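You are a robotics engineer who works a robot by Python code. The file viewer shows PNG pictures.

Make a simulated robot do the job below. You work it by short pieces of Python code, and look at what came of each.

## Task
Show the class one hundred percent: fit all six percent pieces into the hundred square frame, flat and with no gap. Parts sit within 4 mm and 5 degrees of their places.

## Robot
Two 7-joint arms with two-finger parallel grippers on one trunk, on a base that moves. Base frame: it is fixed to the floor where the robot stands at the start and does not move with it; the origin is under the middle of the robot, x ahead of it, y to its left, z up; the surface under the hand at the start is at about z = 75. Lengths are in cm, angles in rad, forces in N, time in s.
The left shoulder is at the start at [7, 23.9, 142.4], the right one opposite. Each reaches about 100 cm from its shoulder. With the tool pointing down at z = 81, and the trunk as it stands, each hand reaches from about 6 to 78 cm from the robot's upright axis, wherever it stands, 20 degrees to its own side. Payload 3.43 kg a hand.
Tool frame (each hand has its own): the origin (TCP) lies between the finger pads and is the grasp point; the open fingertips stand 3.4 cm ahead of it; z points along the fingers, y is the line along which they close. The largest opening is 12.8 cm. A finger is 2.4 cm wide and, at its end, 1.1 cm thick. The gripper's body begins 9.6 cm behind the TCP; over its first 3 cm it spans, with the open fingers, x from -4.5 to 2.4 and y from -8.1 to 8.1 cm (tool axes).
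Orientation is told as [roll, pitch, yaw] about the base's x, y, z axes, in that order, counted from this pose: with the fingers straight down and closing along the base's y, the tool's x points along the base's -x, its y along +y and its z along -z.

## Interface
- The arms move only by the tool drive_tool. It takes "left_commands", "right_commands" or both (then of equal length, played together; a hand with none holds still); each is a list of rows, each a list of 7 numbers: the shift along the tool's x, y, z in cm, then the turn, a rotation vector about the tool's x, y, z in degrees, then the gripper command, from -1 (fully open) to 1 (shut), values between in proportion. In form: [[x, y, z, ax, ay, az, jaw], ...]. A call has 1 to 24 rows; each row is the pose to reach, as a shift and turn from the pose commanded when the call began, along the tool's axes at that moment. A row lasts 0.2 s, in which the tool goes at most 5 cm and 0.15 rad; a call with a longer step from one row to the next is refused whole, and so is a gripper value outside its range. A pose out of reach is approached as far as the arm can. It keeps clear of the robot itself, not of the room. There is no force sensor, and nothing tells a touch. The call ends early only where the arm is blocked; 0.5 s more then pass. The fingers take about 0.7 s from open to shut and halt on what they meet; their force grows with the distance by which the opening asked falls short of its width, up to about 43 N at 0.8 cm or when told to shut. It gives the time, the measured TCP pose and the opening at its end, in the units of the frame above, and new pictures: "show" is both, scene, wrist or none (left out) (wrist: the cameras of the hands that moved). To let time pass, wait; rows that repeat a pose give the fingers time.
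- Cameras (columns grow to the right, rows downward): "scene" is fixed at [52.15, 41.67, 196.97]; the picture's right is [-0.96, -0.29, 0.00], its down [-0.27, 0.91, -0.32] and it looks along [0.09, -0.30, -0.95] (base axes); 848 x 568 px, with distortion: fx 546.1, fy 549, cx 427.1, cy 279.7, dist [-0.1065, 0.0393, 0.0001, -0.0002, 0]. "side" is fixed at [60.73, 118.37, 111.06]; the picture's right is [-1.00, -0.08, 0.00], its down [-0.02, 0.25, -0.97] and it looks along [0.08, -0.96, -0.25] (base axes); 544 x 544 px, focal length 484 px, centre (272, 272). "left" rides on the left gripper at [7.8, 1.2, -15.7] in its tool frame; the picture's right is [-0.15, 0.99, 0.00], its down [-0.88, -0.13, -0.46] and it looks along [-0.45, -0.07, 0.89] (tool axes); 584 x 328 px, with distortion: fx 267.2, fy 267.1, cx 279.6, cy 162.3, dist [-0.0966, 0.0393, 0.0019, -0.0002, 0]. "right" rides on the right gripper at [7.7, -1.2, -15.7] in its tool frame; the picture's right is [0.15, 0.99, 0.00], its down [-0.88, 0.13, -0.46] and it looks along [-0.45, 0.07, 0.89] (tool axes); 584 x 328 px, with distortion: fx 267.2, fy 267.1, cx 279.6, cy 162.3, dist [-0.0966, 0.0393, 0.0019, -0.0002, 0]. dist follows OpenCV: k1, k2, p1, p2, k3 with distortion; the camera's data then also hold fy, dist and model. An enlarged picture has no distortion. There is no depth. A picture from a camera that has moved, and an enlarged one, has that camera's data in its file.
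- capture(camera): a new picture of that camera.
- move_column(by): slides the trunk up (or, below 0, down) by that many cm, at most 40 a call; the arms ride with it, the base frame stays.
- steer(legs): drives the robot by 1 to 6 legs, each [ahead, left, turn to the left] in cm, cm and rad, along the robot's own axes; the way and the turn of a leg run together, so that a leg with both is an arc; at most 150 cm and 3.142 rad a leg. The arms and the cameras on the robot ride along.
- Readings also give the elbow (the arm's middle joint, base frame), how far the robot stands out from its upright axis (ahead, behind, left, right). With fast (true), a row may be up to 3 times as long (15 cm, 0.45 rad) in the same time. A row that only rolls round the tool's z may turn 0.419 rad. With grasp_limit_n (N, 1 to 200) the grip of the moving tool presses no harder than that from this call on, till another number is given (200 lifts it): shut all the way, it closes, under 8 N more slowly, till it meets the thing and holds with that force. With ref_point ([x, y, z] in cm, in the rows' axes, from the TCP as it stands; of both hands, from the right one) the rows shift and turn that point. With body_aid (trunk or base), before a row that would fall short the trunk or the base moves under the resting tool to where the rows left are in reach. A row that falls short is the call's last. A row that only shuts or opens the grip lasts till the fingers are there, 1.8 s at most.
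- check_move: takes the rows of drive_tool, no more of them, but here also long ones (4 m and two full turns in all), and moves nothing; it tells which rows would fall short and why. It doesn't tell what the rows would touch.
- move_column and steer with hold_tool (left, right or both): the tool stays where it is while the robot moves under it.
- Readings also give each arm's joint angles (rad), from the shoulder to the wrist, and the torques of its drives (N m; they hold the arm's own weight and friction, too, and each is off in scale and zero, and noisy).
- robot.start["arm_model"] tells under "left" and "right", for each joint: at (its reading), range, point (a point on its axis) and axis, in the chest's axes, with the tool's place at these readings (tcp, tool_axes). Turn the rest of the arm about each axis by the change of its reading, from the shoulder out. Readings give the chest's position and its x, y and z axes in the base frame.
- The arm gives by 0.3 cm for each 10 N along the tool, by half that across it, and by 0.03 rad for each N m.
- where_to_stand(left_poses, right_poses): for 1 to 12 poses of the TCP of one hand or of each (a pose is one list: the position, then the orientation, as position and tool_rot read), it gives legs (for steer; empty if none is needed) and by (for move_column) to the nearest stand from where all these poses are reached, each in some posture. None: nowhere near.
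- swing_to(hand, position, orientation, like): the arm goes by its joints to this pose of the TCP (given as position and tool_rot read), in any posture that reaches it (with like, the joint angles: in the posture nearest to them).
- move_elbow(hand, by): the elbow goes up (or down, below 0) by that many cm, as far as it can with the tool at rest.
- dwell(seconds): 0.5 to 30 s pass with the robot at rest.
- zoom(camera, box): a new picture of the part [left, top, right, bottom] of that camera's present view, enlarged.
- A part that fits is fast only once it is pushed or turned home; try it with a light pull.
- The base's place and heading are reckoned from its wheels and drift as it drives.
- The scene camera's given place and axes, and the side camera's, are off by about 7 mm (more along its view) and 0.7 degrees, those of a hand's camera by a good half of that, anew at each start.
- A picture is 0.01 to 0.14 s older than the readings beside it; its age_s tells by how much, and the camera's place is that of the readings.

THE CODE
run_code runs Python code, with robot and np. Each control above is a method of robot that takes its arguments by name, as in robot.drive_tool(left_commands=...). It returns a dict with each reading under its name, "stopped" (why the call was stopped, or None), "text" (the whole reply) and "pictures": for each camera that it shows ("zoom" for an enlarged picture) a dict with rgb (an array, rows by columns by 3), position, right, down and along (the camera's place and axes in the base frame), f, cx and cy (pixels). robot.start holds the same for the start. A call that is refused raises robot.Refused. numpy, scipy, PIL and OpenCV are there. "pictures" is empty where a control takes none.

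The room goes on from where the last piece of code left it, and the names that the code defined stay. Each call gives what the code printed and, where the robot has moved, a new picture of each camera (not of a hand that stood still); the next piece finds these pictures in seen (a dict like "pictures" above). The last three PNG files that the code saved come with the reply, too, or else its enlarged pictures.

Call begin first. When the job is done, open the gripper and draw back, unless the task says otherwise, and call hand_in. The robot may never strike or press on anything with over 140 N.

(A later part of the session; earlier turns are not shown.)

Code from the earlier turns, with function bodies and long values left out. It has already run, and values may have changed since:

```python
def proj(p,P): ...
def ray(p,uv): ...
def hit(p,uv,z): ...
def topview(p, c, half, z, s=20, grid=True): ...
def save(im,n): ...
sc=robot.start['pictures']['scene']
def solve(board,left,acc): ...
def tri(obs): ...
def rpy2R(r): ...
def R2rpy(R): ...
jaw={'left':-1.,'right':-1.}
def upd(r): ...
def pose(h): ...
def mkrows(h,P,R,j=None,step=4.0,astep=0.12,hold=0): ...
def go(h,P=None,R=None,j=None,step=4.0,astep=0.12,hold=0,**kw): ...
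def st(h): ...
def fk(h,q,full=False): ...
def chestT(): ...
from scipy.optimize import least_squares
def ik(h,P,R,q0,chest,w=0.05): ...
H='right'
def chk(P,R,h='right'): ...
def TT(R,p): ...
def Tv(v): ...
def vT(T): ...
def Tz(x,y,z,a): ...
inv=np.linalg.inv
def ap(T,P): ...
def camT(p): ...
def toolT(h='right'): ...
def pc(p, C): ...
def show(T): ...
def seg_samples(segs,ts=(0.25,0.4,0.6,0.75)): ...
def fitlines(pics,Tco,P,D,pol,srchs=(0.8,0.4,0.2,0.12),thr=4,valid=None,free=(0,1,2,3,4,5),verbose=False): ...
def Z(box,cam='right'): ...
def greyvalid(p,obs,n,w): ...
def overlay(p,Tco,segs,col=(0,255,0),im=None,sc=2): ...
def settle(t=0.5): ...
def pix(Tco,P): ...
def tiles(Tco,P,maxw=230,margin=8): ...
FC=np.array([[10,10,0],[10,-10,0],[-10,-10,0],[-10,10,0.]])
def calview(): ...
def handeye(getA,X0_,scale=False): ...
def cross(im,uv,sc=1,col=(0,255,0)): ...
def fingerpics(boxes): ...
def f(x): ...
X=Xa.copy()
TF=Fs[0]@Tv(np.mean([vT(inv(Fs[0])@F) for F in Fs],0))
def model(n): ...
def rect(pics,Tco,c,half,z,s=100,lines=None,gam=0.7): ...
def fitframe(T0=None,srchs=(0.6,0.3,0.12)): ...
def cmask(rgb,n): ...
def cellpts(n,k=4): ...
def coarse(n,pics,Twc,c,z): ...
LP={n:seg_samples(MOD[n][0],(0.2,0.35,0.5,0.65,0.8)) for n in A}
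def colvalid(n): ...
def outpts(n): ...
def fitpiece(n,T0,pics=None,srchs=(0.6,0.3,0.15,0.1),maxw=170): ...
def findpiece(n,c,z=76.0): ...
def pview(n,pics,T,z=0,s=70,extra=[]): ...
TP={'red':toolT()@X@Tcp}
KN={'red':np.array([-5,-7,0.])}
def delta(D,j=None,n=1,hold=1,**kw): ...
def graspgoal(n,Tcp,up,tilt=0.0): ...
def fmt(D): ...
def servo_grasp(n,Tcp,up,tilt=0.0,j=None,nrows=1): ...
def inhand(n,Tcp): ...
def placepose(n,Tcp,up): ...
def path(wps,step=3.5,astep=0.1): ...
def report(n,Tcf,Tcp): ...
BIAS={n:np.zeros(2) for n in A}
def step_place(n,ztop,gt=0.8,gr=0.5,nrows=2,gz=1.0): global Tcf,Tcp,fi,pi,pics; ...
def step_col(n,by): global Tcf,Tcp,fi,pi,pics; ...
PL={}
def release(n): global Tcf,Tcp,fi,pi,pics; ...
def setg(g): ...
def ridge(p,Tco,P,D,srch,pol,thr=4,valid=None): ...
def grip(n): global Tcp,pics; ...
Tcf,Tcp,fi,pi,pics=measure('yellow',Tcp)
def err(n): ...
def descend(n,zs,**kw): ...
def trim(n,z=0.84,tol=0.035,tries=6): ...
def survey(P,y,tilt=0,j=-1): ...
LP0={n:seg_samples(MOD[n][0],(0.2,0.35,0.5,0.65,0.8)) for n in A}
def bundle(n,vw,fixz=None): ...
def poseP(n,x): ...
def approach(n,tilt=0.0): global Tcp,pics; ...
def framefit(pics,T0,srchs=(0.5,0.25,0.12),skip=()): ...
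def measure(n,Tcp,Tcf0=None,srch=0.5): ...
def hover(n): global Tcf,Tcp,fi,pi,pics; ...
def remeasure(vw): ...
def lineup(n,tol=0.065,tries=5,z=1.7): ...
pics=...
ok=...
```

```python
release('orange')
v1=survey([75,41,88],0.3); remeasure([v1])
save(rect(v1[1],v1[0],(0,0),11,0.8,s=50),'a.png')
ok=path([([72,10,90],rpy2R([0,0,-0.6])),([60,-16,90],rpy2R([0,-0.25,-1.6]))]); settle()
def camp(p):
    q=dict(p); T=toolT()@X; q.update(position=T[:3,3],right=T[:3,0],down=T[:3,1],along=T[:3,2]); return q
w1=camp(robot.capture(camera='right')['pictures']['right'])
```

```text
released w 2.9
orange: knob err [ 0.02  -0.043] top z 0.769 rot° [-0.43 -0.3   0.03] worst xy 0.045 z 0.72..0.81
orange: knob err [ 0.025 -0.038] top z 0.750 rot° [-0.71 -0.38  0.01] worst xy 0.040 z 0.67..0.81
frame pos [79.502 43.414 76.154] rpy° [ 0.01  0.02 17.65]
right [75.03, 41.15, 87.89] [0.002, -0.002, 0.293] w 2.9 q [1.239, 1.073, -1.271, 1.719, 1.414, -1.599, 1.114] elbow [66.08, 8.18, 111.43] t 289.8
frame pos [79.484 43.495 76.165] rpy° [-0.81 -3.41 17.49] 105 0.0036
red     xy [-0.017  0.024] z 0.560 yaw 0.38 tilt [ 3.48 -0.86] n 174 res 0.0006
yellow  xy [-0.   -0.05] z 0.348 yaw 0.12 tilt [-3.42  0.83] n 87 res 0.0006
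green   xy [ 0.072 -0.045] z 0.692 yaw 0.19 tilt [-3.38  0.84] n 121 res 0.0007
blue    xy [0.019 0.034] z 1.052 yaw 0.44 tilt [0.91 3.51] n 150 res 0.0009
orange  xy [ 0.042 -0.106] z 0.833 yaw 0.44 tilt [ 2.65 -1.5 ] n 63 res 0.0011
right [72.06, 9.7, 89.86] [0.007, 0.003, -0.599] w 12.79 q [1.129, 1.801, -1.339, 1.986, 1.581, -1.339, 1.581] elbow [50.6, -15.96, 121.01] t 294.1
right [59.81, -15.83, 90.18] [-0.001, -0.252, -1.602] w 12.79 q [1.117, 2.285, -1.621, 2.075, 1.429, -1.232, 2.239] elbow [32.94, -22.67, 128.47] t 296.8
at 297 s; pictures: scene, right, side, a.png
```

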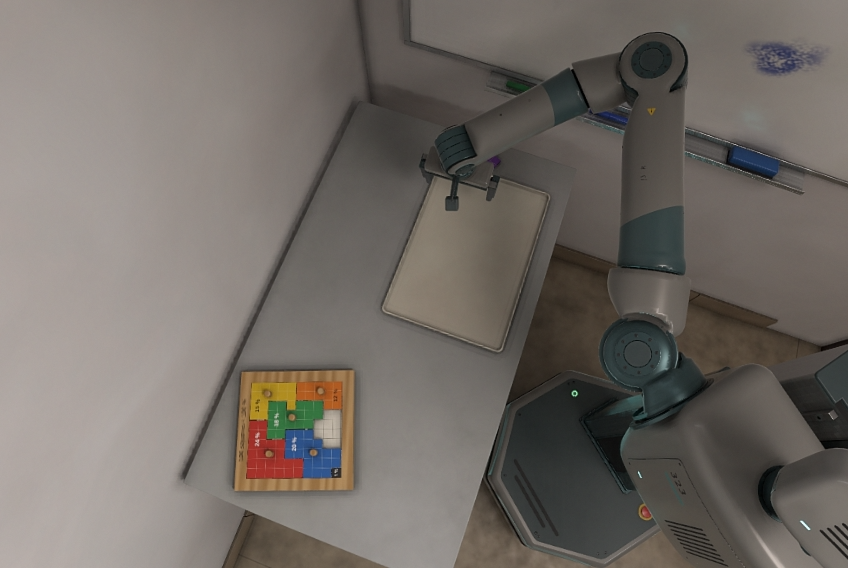

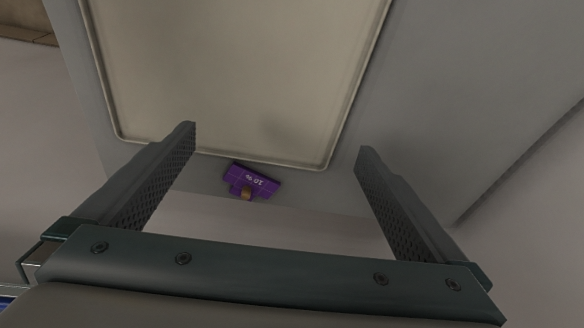

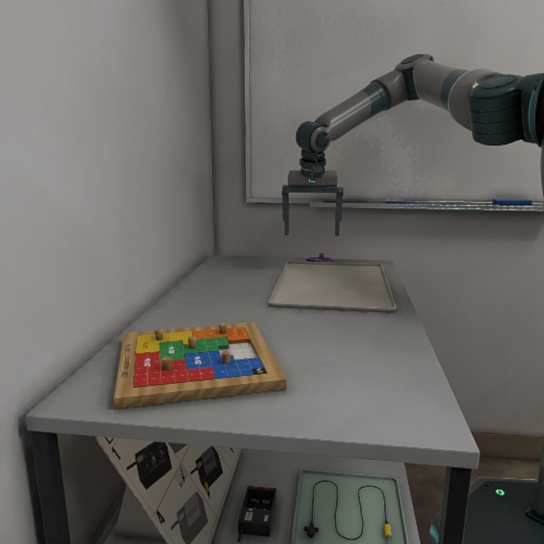

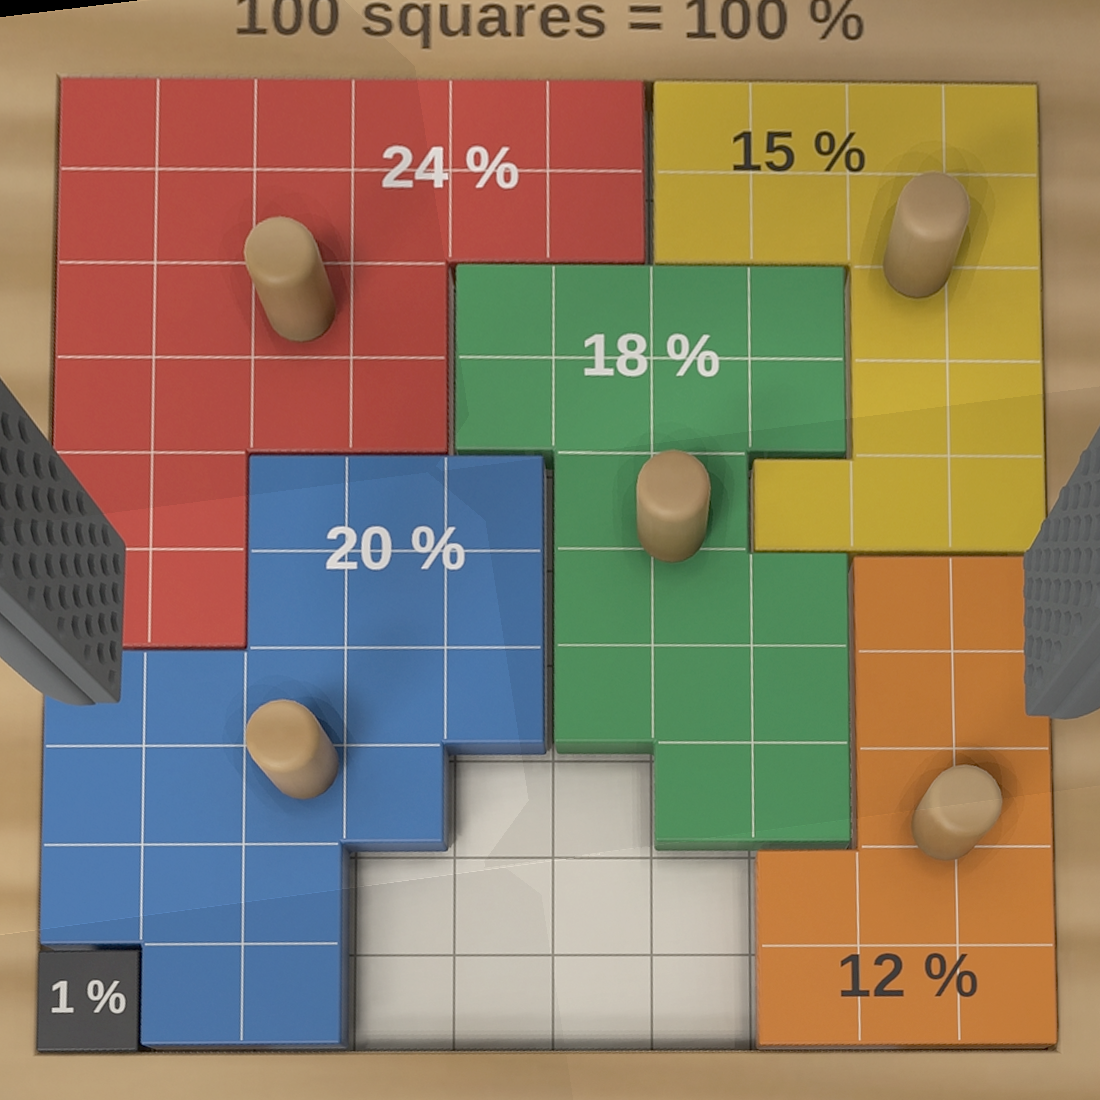

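```python
for n,(x_,y_,a_) in dict(red=(0.021,0.022,0.18),yellow=(0.01,-0.057,-0.08),green=(0.087,-0.033,0),blue=(0.049,0.064,0.24),orange=(0.024,-0.043,0.02)).items():
    PL[n]=poseP(n,[x_,y_,0,np.radians(a_)])
T0=inv(TT(rpy2R([0.002,-0.002,0.293]),[75.03,41.15,87.89])@X)@TF
T1,fi_=framefit(v1[1],T0); print(fi_); remeasure([(T1,v1[1])])
Tcp,info,pics=findpiece('purple',(57,-33),75.7)
save(pview('purple',pics,Tcp,s=80),'a.png')
sz=robot.zoom(camera='scene',box=[450,50,590,190])['pictures']['zoom']; save(sz['rgb'],'b.png')
dz=robot.zoom(camera='side',box=[270,170,400,290])['pictures']['zoom']; save(dz['rgb'],'c.png')
```

```text
{'n': 699, 'med': {'grid': (104, 0.003), 'green': (121, 0.001), 'orange': (64, 0.01), 'yellow': (87, 0.002), 'blue': (149, 0.001), 'red': (174, 0.001)}}
red     xy [0.024 0.023] z 0.809 yaw 0.20 tilt [0.08 0.  ] n 175 res 0.0006
yellow  xy [ 0.014 -0.056] z 0.810 yaw -0.07 tilt [-0.02 -0.03] n 87 res 0.0006
green   xy [ 0.09  -0.033] z 0.799 yaw 0.00 tilt [ 0.02 -0.02] n 121 res 0.0007
blue    xy [0.049 0.062] z 0.812 yaw 0.25 tilt [0.05 0.11] n 150 res 0.0009
orange  xy [ 0.042 -0.077] z 0.716 yaw 0.28 tilt [-0.75 -0.63] n 63 res 0.0011
purple coarse pos [ 61.585 -32.467  75.7  ] rpy° [  0.   0. -26.] 
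  fine pos [ 61.459 -32.811  75.771] rpy° [  0.46  -0.18 -25.28] 50 0.0002
at 297 s; pictures: a.png, b.png, c.png
```

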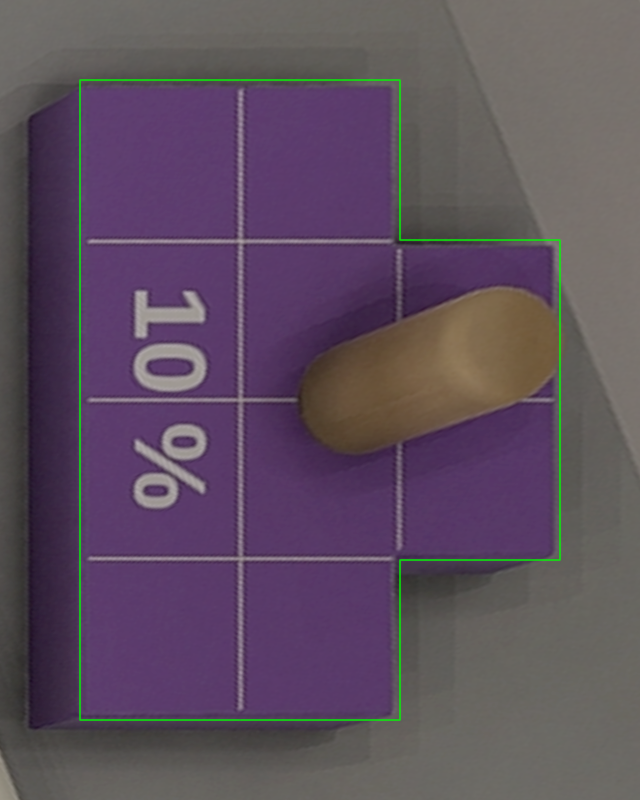

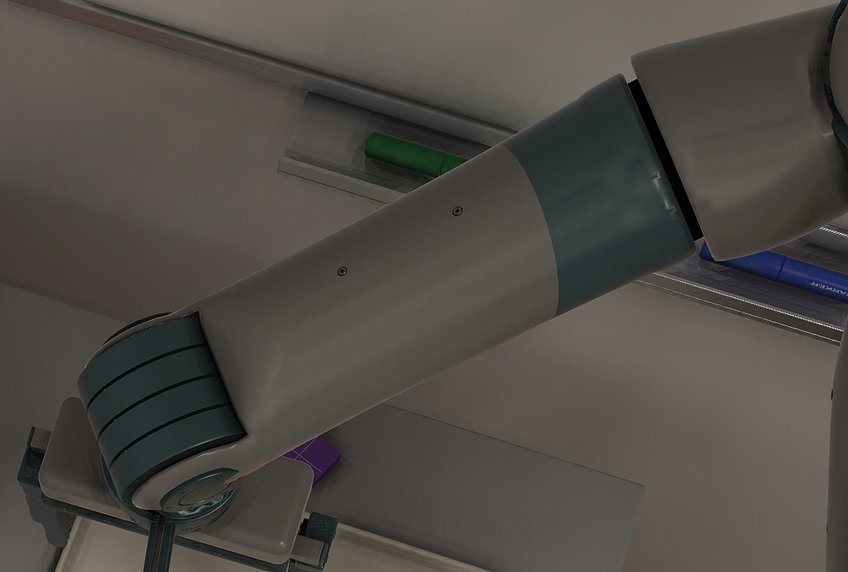

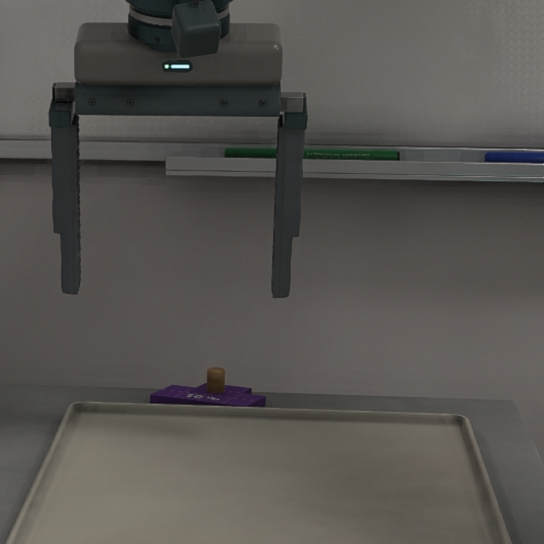

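```python
KN['purple']=np.array([-4.0,-3.42,0])
TP['purple']=toolT()@X@Tcp; kn=ap(TP['purple'],KN['purple']); print('knob',kn)
print('ledge top corner',tri([(sz,(279,158)),(dz,(166,158))]),'\nbottom',tri([(sz,(277,172)),(dz,(166,175))]))
print('knob top by fixed cams',tri([(sc,(488.5,149)),(dz,(216,371))]))
def flatfit(n,vw):
    P,D=LP[n]; O=[]
    for Tcf_,pcs in vw:
        for p in pcs:
            i,o,nn=ridge(p,Tcf_@PL[n],P,D,0.15,1,4,colvalid(n))
            if len(i): O.append((Tcf_,p,i,o,nn))
    f=lambda x: np.concatenate([((pc(p,ap(Tc@poseP(n,[x[0],x[1],0,x[2]]),P[i]))-o)*nn).sum(1)/p['f']*np.linalg.norm(Tc[:3,3]) for Tc,p,i,o,nn in O])
    s=least_squares(f,[0,0,0]); print(n,s.x[:2].round(3),np.degrees(s.x[2]).round(2),'res',np.median(np.abs(s.fun)).round(4))
    idx=np.concatenate([o[2] for o in O]); key=np.where(np.abs(D[idx,0])>.5,100+np.round(LP0[n][0][idx,1]),np.round(LP0[n][0][idx,0]))
    print({int(k):(int((key==k).sum()),float(s.fun[key==k].mean().round(3))) for k in np.unique(key)})
    return poseP(n,[s.x[0],s.x[1],0,s.x[2]])
T1,fi_=framefit(v1[1],T1,skip=('orange',)); PL['orange']=flatfit('orange',[(T1,v1[1])]); _=flatfit('blue',[(T1,v1[1])])
tl=0.28; Rg=rpy2R([0,-tl,-1.62]); Pg=kn+[0,0,0.3+1.2*np.sin(tl)]-3.4*Rg[:,2]
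for nm,q in dict(body=[-4.5,8.1,-9.6],body2=[-4.5,-8.1,-9.6],body3=[-4.5,8.1,-12.6],wrist=[-6,0,-20]).items(): print(nm,(Pg+Rg@q).round(1))
print(chk(Pg,Rg))
```

```text
knob [ 56.38176399 -34.19505209  75.73055696]
ledge top corner (array([ 62.26364808, -39.70261687,  93.44653292]), [7.9, 6.0]) 
bottom (array([ 62.25014023, -39.76358886,  92.12620243]), [8.0, 6.1])
knob top by fixed cams (array([ 58.13944399, -33.7504963 ,  77.94069757]), [2.0, 6.6])
orange [ 0.013 -0.057] 0.15 res 0.0016
{-4: (18, 0.004), -2: (7, -0.011), 92: (9, 0.001), 94: (10, 0.0), 96: (7, -0.003), 98: (13, 0.0)}
blue [0.048 0.063] 0.23 res 0.0009
{-10: (10, -0.001), -8: (15, 0.002), -6: (15, 0.001), -4: (20, -0.0), -2: (15, -0.002), 92: (19, 0.0), 94: (19, -0.0), 96: (20, 0.001), 98: (16, -0.001)}
body [ 64.4 -35.3  90.1]
body2 [ 48.3 -34.5  90.1]
body3 [ 64.5 -34.5  93. ]
wrist [ 56.4 -33.5 100.5]
every row is in reach
at 297 s; pictures: scene, side
```

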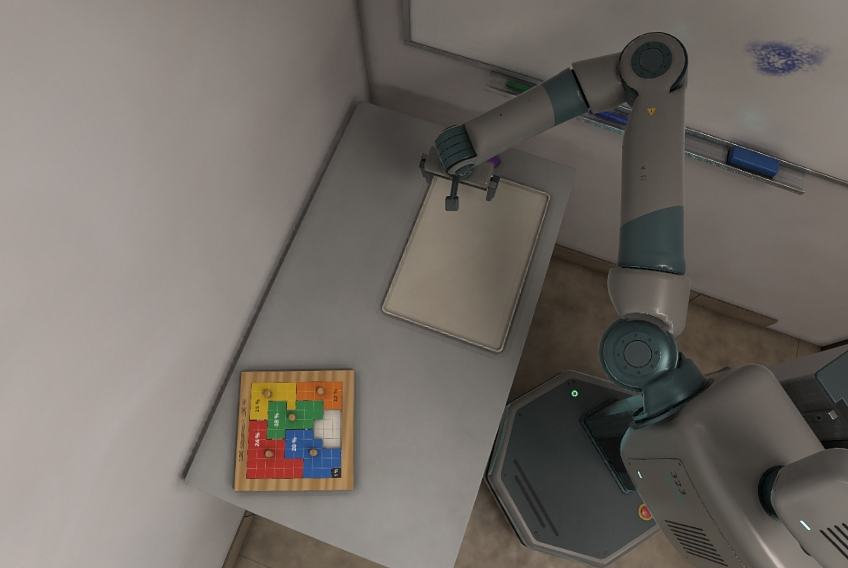

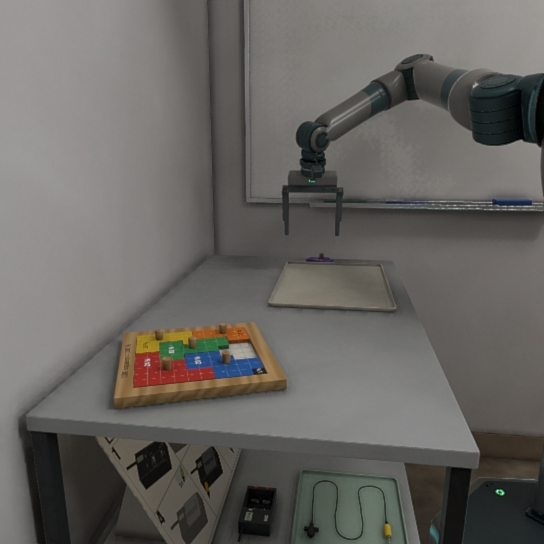

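```python
ok=path([(Pg+[0,7,6],Rg),(Pg+[0,1.0,4.5],Rg)],step=2.5); settle()
Tcp,info,pics=fitpiece('purple',inv(toolT()@X)@TP['purple']); print(show(toolT()@X@Tcp),info['n'],info['med'],inv(Tcp)[:3,3])
# fit with the table's normal known, line spacing across the 3-cell side left free
def purplecal(Tcp,pics,Twc):
    n='purple'; P,D=LP[n]; O=[(p,)+ridge(p,Tcp,P,D,0.12,1,4,colvalid(n)) for p in pics]; O=[o for o in O if len(o[1])]
    W=Twc@Tcp; yaw=np.arctan2(W[1,0],W[0,0]); isY=np.abs(D[:,0])>.5
    def f(x):
        Q=P.copy(); Q[isY,1]+=np.sign(P[isY,1]+3)*x[4]/2
        T=inv(Twc)@Tz(*x[:4]); return np.concatenate([((pc(p,ap(T,Q[i]))-o)*nn).sum(1)/p['f']*np.linalg.norm(Tcp[:3,3]) for p,i,o,nn in O])
    s=least_squares(f,[*W[:3,3],yaw,0]); print(s.x.round(3),np.median(np.abs(s.fun)).round(4),len(s.fun)); return s.x
x=purplecal(Tcp,pics,toolT()@X)
save(pview('purple',pics,Tcp,s=110),'a.png')
```

```text
right [56.5, -26.36, 85.47] [0.003, -0.28, -1.62] w 12.79 q [1.175, 2.358, -1.859, 1.901, 1.372, -1.051, 2.04] elbow [29.11, -23.69, 127.41] t 298.9
right [56.52, -32.31, 84.25] [0.001, -0.278, -1.62] w 12.79 q [1.22, 2.356, -1.92, 1.726, 1.433, -1.0, 1.855] elbow [28.95, -24.06, 126.2] t 300.0
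pos [ 61.569 -32.835  75.669] rpy° [  0.63  -0.32 -25.36] 52 0.0004 [-10.50955813   9.6619898   21.34428057]
[ 61.572 -32.817  75.663  -0.446  -0.018] 0.0003 52
at 300 s; pictures: scene, right, side, a.png
```

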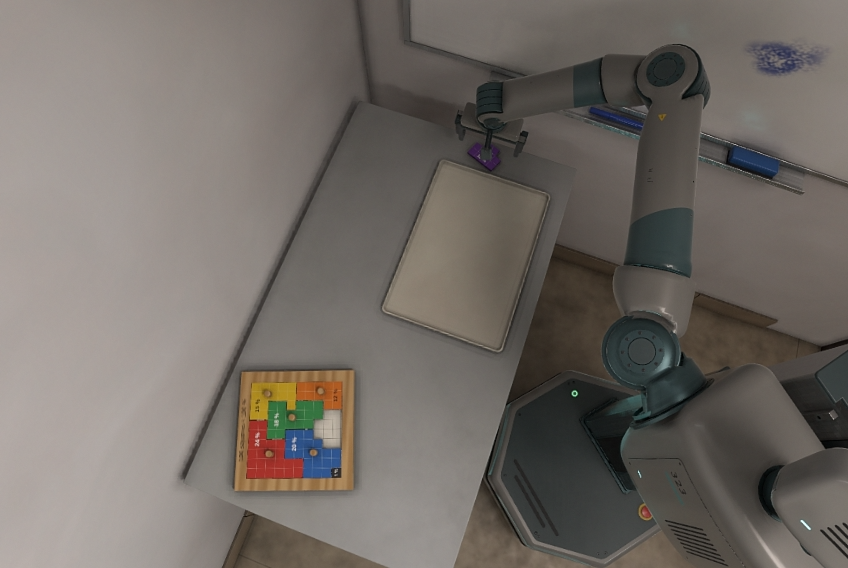

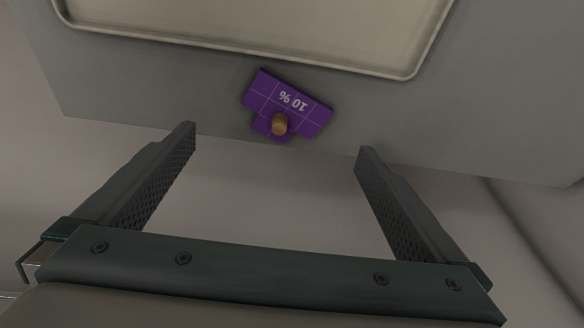

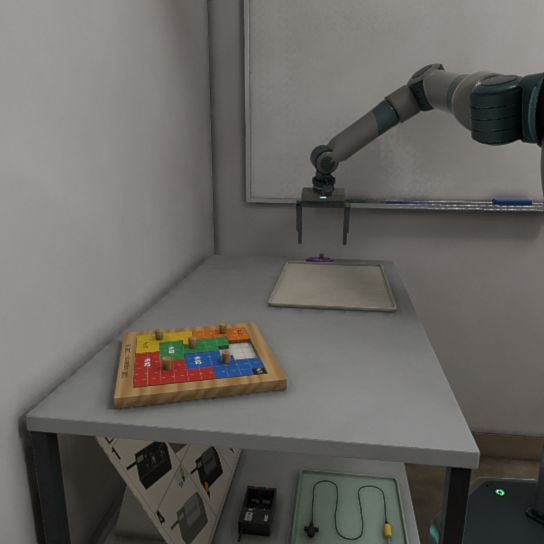

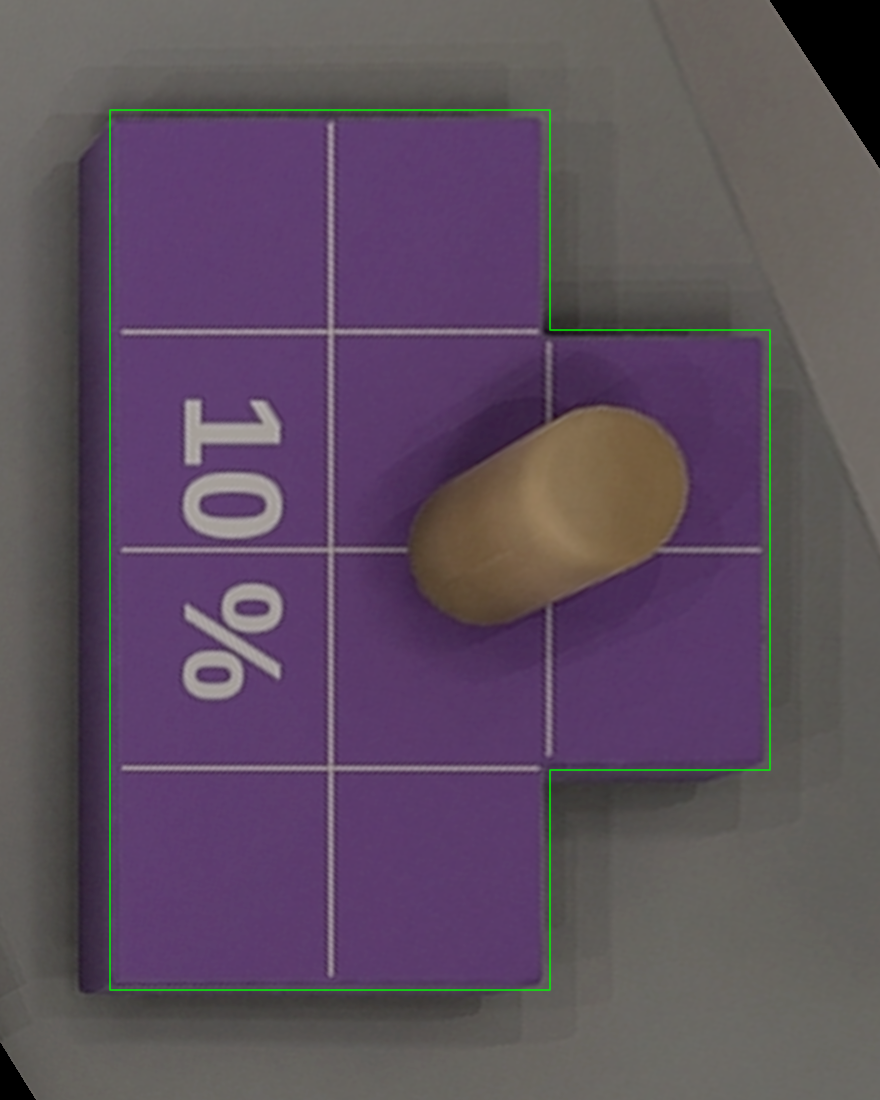

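```python
P,D=LP['purple']; P=P.copy(); isY=np.abs(D[:,0])>.5; P[isY,1]+=np.sign(P[isY,1]+3)*(-0.017)/2; LP['purple']=(P,D)
P,D=LP['orange']; P=P.copy(); isX=np.abs(D[:,1])>.5; P[isX,0]+=np.sign(P[isX,0]+3)*(-0.017)/2; LP['orange']=(P,D)
PL['orange']=flatfit('orange',[(T1,v1[1])])
Tcp,info,pics=fitpiece('purple',Tcp,pics=pics,srchs=(0.1,0.1)); print(show(toolT()@X@Tcp))
KN['purple']=np.array([-4.0,-3.41,0])
r=delta(np.eye(4),j=0.5,hold=3,grasp_limit_n=200)
Tcp,pics=servo_grasp('purple',Tcp,2.4,tl,nrows=4)
Tcp,pics=servo_grasp('purple',Tcp,0.25,tl,nrows=4)
save(Z([190,70,370,200])['rgb'],'a.png')
save(robot.zoom(camera='scene',box=[450,70,570,190])['pictures']['zoom']['rgb'],'b.png')
```

```text
orange [ 0.014 -0.061] 0.1 res 0.0011
{-4: (17, -0.0), -2: (7, 0.001), 92: (9, 0.001), 94: (10, 0.001), 96: (7, -0.002), 98: (13, -0.0)}
pos [ 61.572 -32.815  75.669] rpy° [  0.07   0.01 -25.54]
moved d [-0.164  0.063  2.736] r° [ 0.14  0.07 -0.04] | left d [-0.078 -0.057 -0.039] r° [-0.01 -0.02  0.  ] 70 0.0009 [56.67, -33.09, 81.63] 3.18
moved d [ 0.516 -0.056  2.028] r° [-0.01 -0.02  0.  ] | left d [0.009 0.016 0.049] r° [-0.01  0.    0.  ] 57 0.0009 [56.7, -33.17, 79.53] 3.18
at 305 s; pictures: scene, right, side, a.png, b.png
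```

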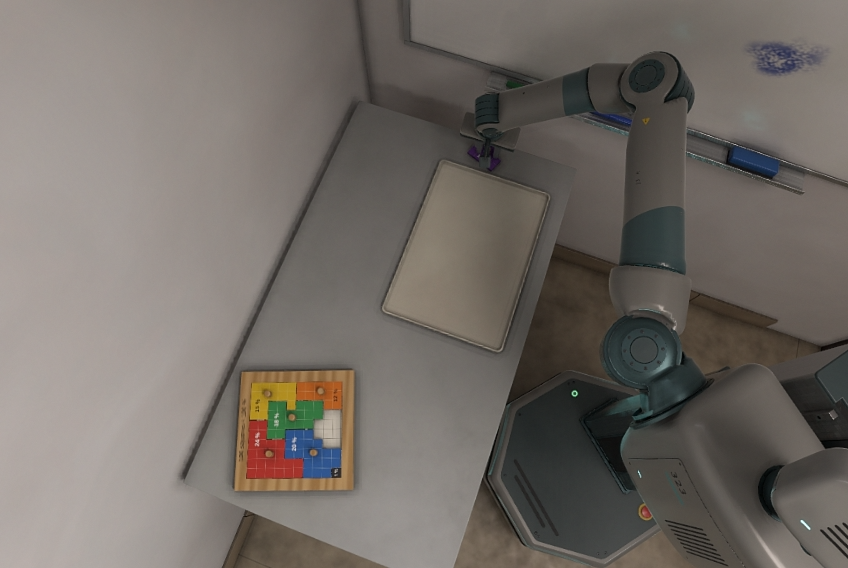

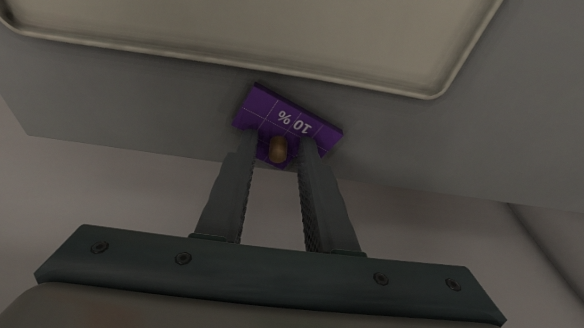

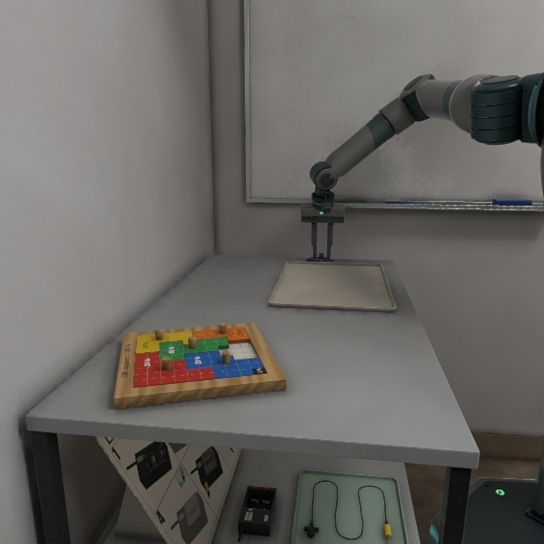

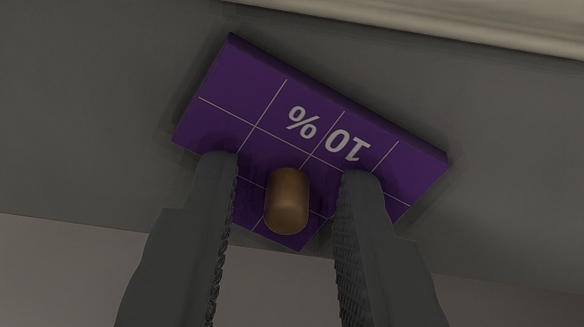

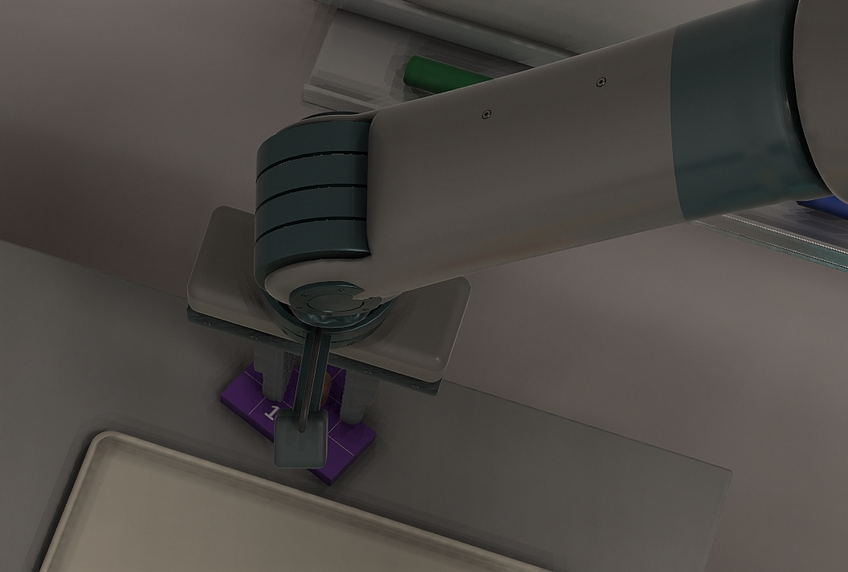

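```python
Tcp,pics=inhand('purple',Tcp)
grip('purple')
```

```text
knob in tool [0.171 0.016 4.008] normal [-15.8   -0.01] yaw 111.98 57 0.0013 w 3.18
knob in tool [ 0.196 -0.016  4.014] normal [-15.84  -0.27] yaw 111.93 50 0.0013 w 1.26
knob in tool [ 0.196 -0.016  4.013] normal [-15.85  -0.24] yaw 111.94 50 0.0011 w 1.26
right [56.59, -33.19, 83.57] [-0.002, -0.28, -1.617] w 1.26 q [1.244, 2.342, -1.953, 1.686, 1.429, -0.991, 1.833] elbow [28.86, -24.11, 125.55] t 310.4
at 310 s; pictures: scene, right, side, a.png
```

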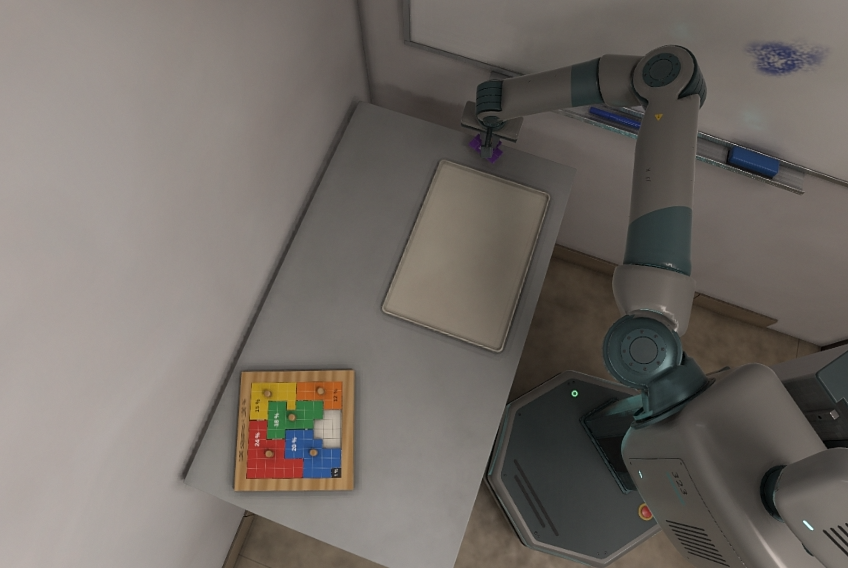

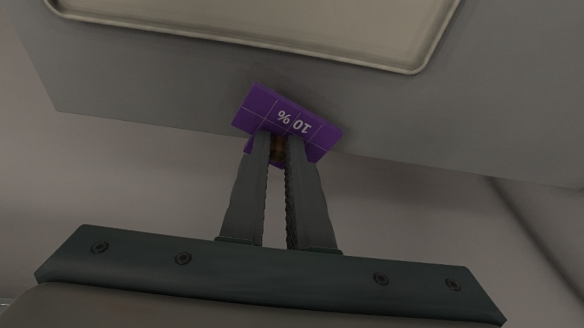

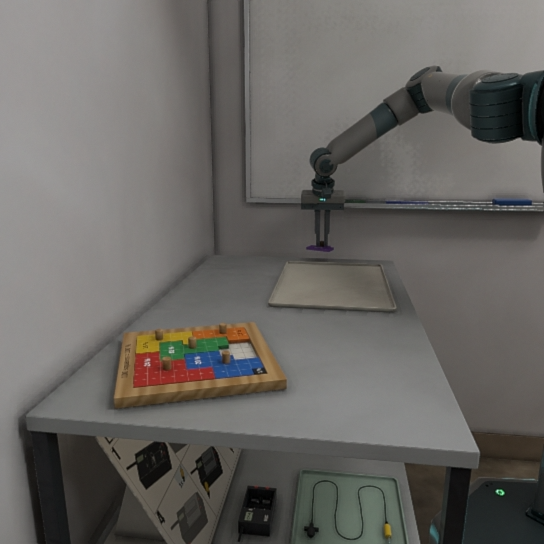

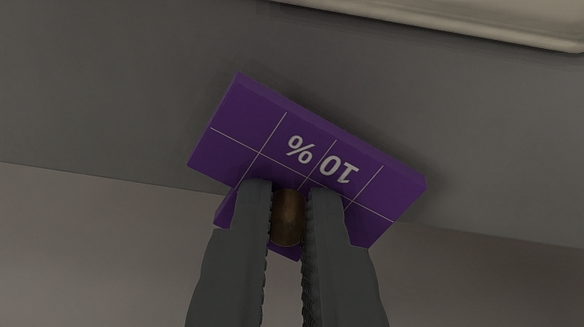

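```python
ok=path([([59,-20,87],rpy2R([0,-tl,-1.6])),([68,0,87],rpy2R([0,-tl,-0.7])),([72,25,87],rpy2R([0,-tl,0.2]))])
if ok and hover('purple'):
    BIAS['purple']=np.array([0.025,0.005])
    step_place('purple',2.7,nrows=3); step_place('purple',2.25,gt=0.5); step_place('purple',1.95,gt=0.4)
    ok=lineup('purple',tol=0.055); print(ok)
    d=err('purple'); print(d.min(0),d.max(0))
    save(rect(pics,Tcf,(-4,0),(7,11),0.8,s=50),'a.png')
```

```text
right [59.16, -20.03, 87.08] [-0.006, -0.278, -1.601] w 1.26 q [1.136, 2.292, -1.747, 2.004, 1.368, -1.145, 2.185] elbow [32.3, -23.15, 127.79] t 311.7
right [67.65, -0.11, 86.93] [-0.001, -0.287, -0.699] w 1.26 q [1.075, 2.007, -1.527, 2.218, 1.176, -1.183, 1.85] elbow [43.84, -20.07, 124.51] t 314.2
right [71.9, 25.18, 87.03] [0.003, -0.282, 0.202] w 1.26 q [1.058, 1.527, -1.279, 2.187, 1.148, -1.316, 1.311] elbow [58.51, -8.69, 116.04] t 316.6
[72.45935903 40.84607895 83.96107398] [-0.00374716 -0.28073363  0.70477884]
right [72.86, 40.68, 87.12] [-0.004, -0.28, 0.703] w 1.26 q [1.223, 1.206, -1.346, 2.012, 1.192, -1.358, 0.911] elbow [64.87, 2.86, 111.95] t 318.4
right [72.31, 40.88, 83.83] [-0.004, -0.278, 0.704] w 1.26 q [1.168, 1.194, -1.365, 2.002, 1.138, -1.306, 0.929] elbow [64.31, 3.3, 110.87] t 319.3
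377 {'grid': (16, 0.002), 'orange': (67, 0.002), 'yellow': (85, 0.002), 'green': (88, 0.001), 'red': (56, 0.001), 'blue': (65, 0.002)} 50 0.0011 pos [79.441 43.417 75.997] rpy° [ 0.02  0.06 17.67]
purple: knob err [-0.125  0.068] top z 3.891 rot° [-0.06  0.07 -0.22] worst xy 0.140 z 3.89..3.90
  cmd d [ 0.244 -0.09   1.17 ] r° [-0.05 -0.05 -0.1 ] fit 371 {'orange': (65, 0.001), 'yellow': (81, 0.001), 'green': (87, 0.002), 'red': (57, 0.001), 'grid': (8, 0.002), 'blue': (73, 0.002)} 50 0.0011 grip z 4.014 [1.147, 1.185, -1.37, 1.988, 1.119, -1.285, 0.93]
purple: knob err [0.008 0.108] top z 2.624 rot° [-0.08  0.06 -0.23] worst xy 0.122 z 2.62..2.63
  cmd d [ 0.118 -0.053  0.356] r° [-0.06 -0.05 -0.11] fit 370 {'orange': (64, 0.002), 'yellow': (81, 0.001), 'green': (86, 0.001), 'red': (56, 0.001), 'grid': (6, 0.0), 'blue': (77, 0.002)} 50 0.001 grip z 4.015 [1.141, 1.185, -1.372, 1.983, 1.115, -1.279, 0.929]
purple: knob err [0.068 0.048] top z 2.318 rot° [-0.08  0.07 -0.23] worst xy 0.084 z 2.31..2.33
  cmd d [ 0.126 -0.011  0.348] r° [-0.05 -0.05 -0.1 ] fit 457 {'green': (118, 0.001), 'orange': (70, 0.002), 'grid': (4, 0.053), 'red': (100, 0.001), 'yellow': (76, 0.002), 'blue': (89, 0.002)} 50 0.0011 grip z 4.013 [1.134, 1.183, -1.374, 1.979, 1.112, -1.271, 0.918]
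purple: knob err [0.027 0.053] top z 1.918 rot° [-0.09  0.08  0.27] worst xy 0.065 z 1.91..1.93
  cmd d [ 0.059 -0.016  0.166] r° [ 0.01 -0.04  0.1 ] fit 455 {'grid': (5, 0.026), 'green': (112, 0.001), 'orange': (69, 0.003), 'red': (100, 0.001), 'yellow': (77, 0.003), 'blue': (92, 0.002)} 50 0.0011 grip z 4.014 [1.131, 1.185, -1.375, 1.977, 1.108, -1.265, 0.918]
purple: knob err [ 0.016 -0.021] top z 1.689 rot° [-0.1   0.08  0.26] worst xy 0.037 z 1.68..1.70
True
[-0.00266406 -0.03699857  1.68189434] [ 0.0343718  -0.00919778  1.70067558]
at 325 s; pictures: scene, right, side, a.png
```

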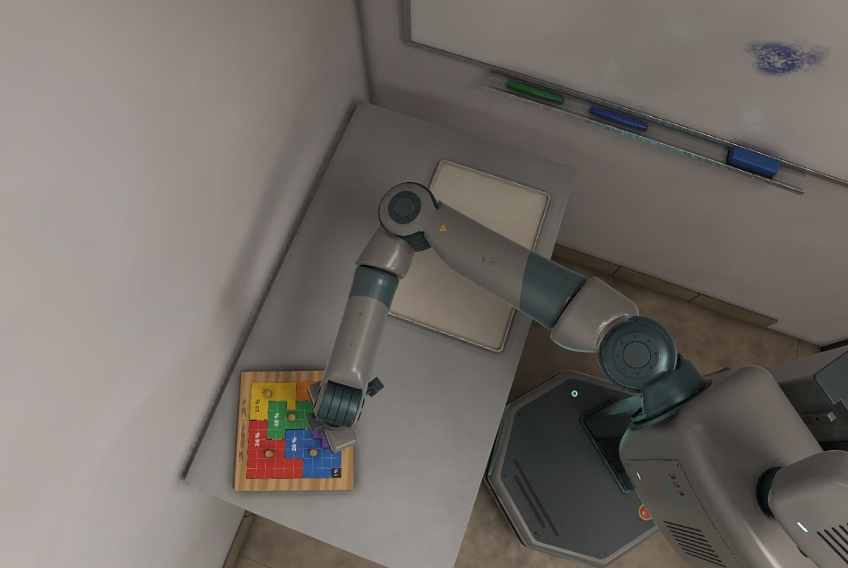

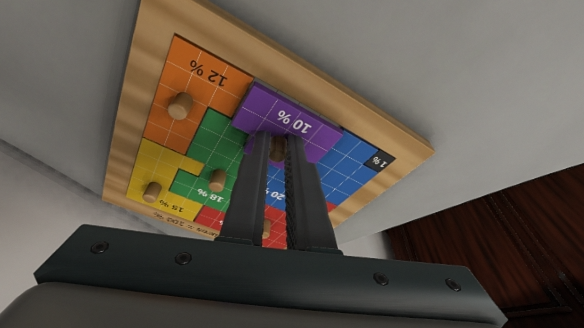

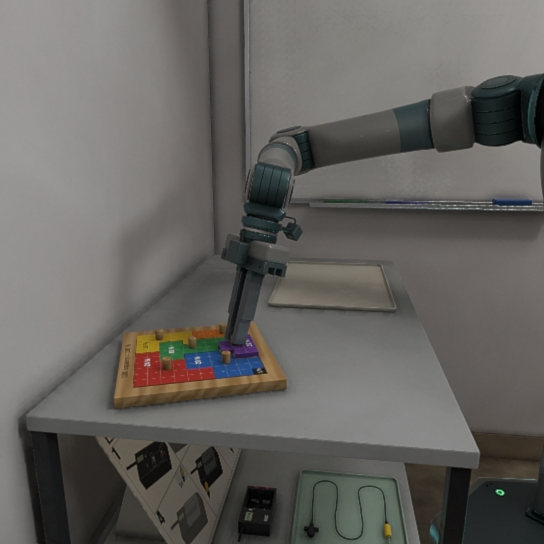

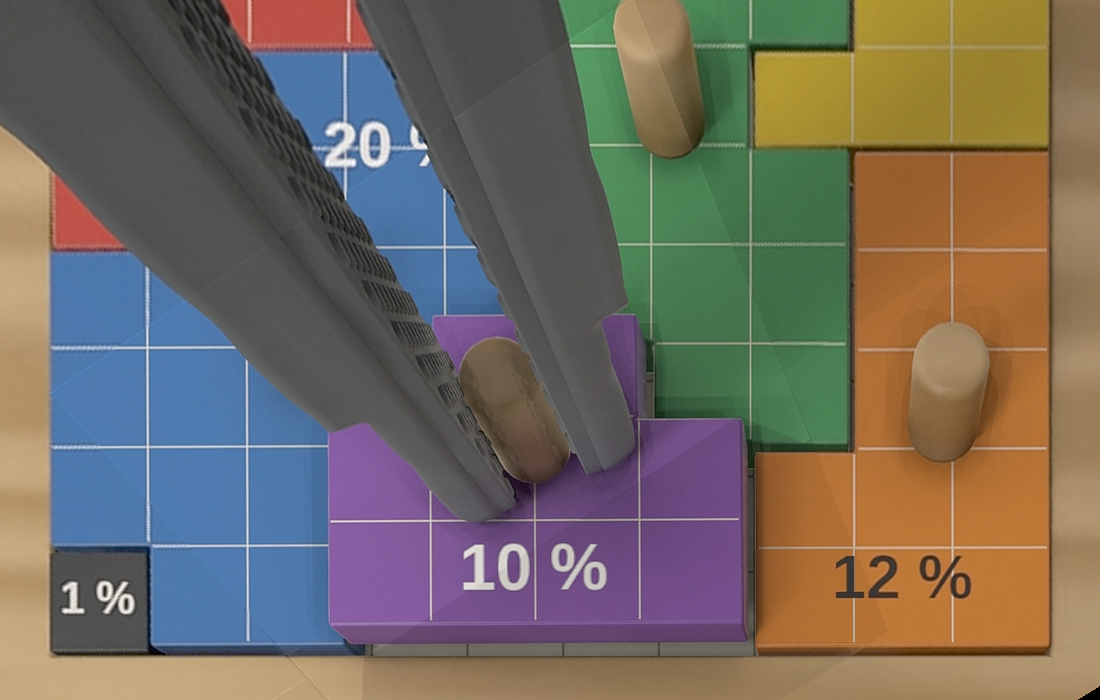

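```python
ok=descend('purple',[1.42,1.15,0.95,0.84],gt=0.3,gr=0.3); print(ok)
save(rect(pics,Tcf,(-4,0),(7,11),0.8,s=50),'a.png')
```

```text
cmd d [0.071 0.007 0.26 ] r° [ 0.01 -0.03  0.08] fit 446 {'green': (109, 0.001), 'orange': (65, 0.002), 'grid': (4, 0.046), 'red': (98, 0.001), 'yellow': (76, 0.002), 'blue': (94, 0.001)} 50 0.0011 grip z 4.014 [1.126, 1.182, -1.377, 1.976, 1.105, -1.262, 0.92]
purple: knob err [-0.008  0.023] top z 1.450 rot° [-0.07  0.08  0.27] worst xy 0.036 z 1.44..1.46
  cmd d [ 0.078 -0.007  0.29 ] r° [ 0.01 -0.03  0.08] fit 443 {'green': (108, 0.001), 'orange': (63, 0.002), 'grid': (5, 0.014), 'red': (93, 0.001), 'yellow': (77, 0.002), 'blue': (97, 0.001)} 50 0.001 grip z 4.015 [1.119, 1.182, -1.377, 1.976, 1.093, -1.251, 0.93]
purple: knob err [0.031 0.081] top z 1.138 rot° [ 0.25 -0.19 -0.07] worst xy 0.085 z 1.11..1.16
  cmd d [ 0.056 -0.017  0.178] r° [ 0.04  0.08 -0.03] fit 426 {'green': (101, 0.001), 'orange': (65, 0.002), 'grid': (4, 0.032), 'red': (84, 0.001), 'yellow': (75, 0.002), 'blue': (97, 0.001)} 50 0.001 grip z 4.013 [1.114, 1.183, -1.377, 1.974, 1.091, -1.246, 0.93]
purple: knob err [0.015 0.012] top z 0.914 rot° [ 0.23 -0.2  -0.09] worst xy 0.021 z 0.89..0.93
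  cmd d [ 0.013 -0.001  0.072] r° [ 0.03  0.08 -0.04] fit 422 {'green': (98, 0.001), 'orange': (67, 0.002), 'grid': (4, 0.032), 'red': (83, 0.001), 'yellow': (75, 0.002), 'blue': (95, 0.001)} 50 0.001 grip z 4.014 [1.114, 1.183, -1.377, 1.974, 1.091, -1.246, 0.93]
purple: knob err [0.017 0.014] top z 0.916 rot° [ 0.24 -0.2  -0.08] worst xy 0.023 z 0.89..0.93
True
at 330 s; pictures: scene, right, side, a.png
```

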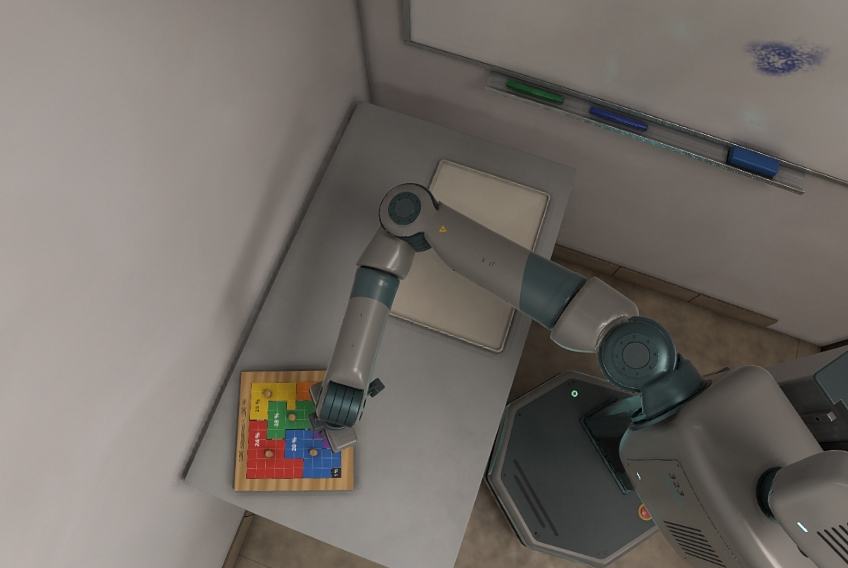

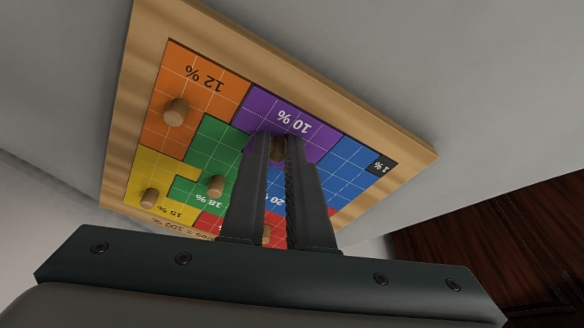

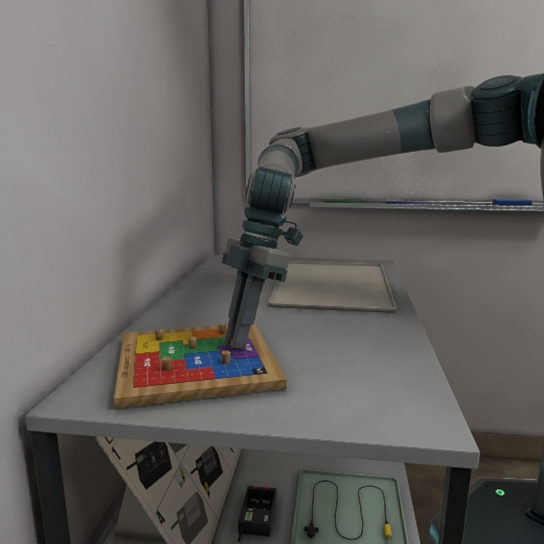

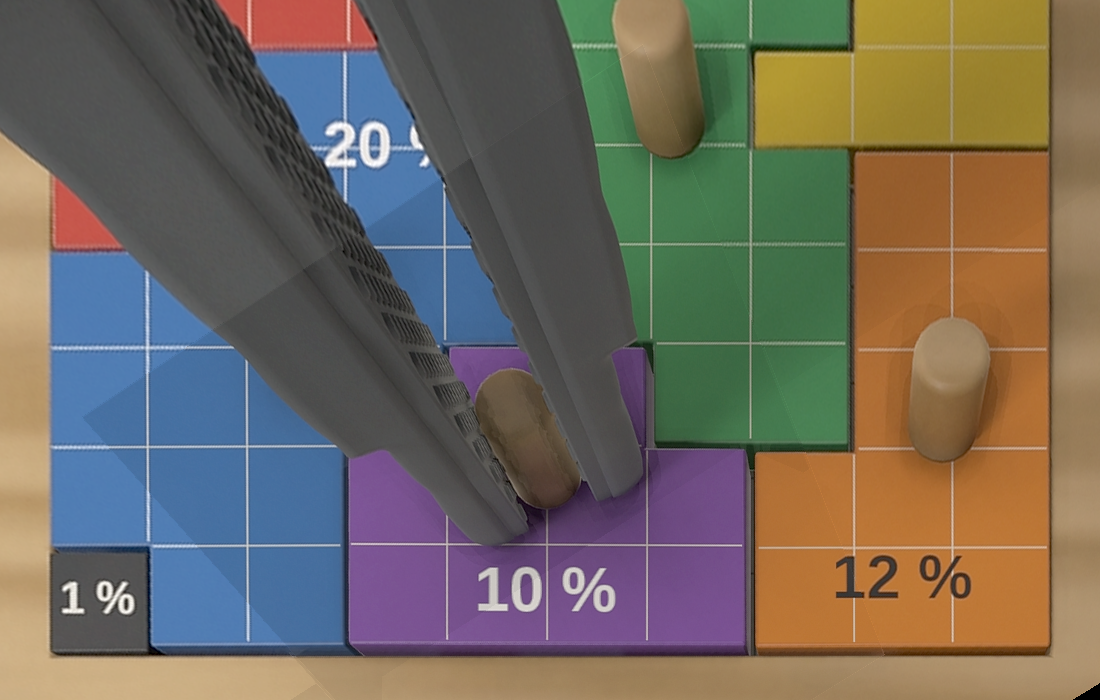

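```python
step_place('purple',0.85,gt=0.2,gr=0.2)
release('purple')
PL['purple']=poseP('purple',[0.02,0.01,0,0])
def survey2(P,y):
    ok=path([(P,rpy2R([0,0,y]))])
    if jaw[H]>-1: go(H,j=-1,hold=2)
    settle(); T0=inv(toolT()@X)@TF; pcs=tiles(T0,FC*1.15,150)
    T,fi_=framefit(pcs,T0); print('frame',show(toolT()@X@T),fi_['med']); return T,pcs
va=survey2([77,42,92],0.3); vb=survey2([79,42,93],1.2)
out=remeasure([va,vb])
save(rect(va[1],va[0],(0,0),11.5,0.8,s=48),'a.png')
save(robot.zoom(camera='side',box=[105,300,295,420])['pictures']['zoom']['rgb'],'b.png')
```

```text
cmd d [ 0.014 -0.     0.064] r° [ 0.02  0.05 -0.02] fit 423 {'green': (98, 0.001), 'orange': (66, 0.002), 'grid': (4, 0.032), 'red': (85, 0.001), 'yellow': (75, 0.002), 'blue': (95, 0.001)} 50 0.0011 grip z 4.015 [1.114, 1.183, -1.377, 1.974, 1.091, -1.246, 0.93]
purple: knob err [0.018 0.011] top z 0.914 rot° [ 0.24 -0.19 -0.08] worst xy 0.023 z 0.89..0.93
released w 2.89
purple: knob err [ 0.001 -0.003] top z 0.819 rot° [ 0.01 -0.06 -0.07] worst xy 0.006 z 0.81..0.82
purple: knob err [0.006 0.002] top z 0.816 rot° [ 0.03 -0.09 -0.08] worst xy 0.012 z 0.81..0.82
frame pos [79.474 43.377 76.117] rpy° [ 0.02  0.16 17.7 ]
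right [77.09, 42.12, 91.99] [0.004, -0.004, 0.303] w 2.89 q [1.354, 1.051, -1.295, 1.651, 1.468, -1.66, 1.065] elbow [66.7, 9.37, 112.92] t 337.2
frame pos [79.461 43.403 75.963] rpy° [ 0.07 -0.09 17.69] {'orange': (65, 0.002), 'purple': (85, 0.014), 'yellow': (87, 0.002), 'green': (118, 0.003), 'blue': (165, 0.002), 'red': (197, 0.001), 'grid': (1, 0.022)}
right [79.05, 41.86, 93.04] [0.001, 0.0, 1.197] w 12.82 q [1.354, 1.035, -1.278, 1.574, 1.461, -1.672, 0.108] elbow [66.72, 10.21, 113.88] t 341.9
frame pos [79.455 43.312 76.05 ] rpy° [ 0.   -0.01 17.69] {'yellow': (97, 0.003), 'green': (138, 0.003), 'orange': (74, 0.002), 'red': (192, 0.002), 'blue': (142, 0.003), 'purple': (60, 0.014), 'grid': (1, 0.129)}
red     xy [0.023 0.023] z 0.815 yaw 0.20 tilt [0.11 0.04] n 391 res 0.0009
yellow  xy [ 0.017 -0.055] z 0.810 yaw -0.09 tilt [ 0.  -0.1] n 184 res 0.0015
green   xy [ 0.089 -0.03 ] z 0.800 yaw -0.02 tilt [ 0.  -0.1] n 256 res 0.0012
blue    xy [0.052 0.062] z 0.810 yaw 0.25 tilt [0.1  0.09] n 305 res 0.0012
orange  xy [ 0.014 -0.059] z 0.814 yaw 0.12 tilt [-0.07 -0.04] n 140 res 0.0010
purple  xy [ 0.005 -0.001] z 0.813 yaw -0.10 tilt [-0.19 -0.06] n 148 res 0.0017
at 342 s; pictures: scene, right, side, a.png, b.png
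```

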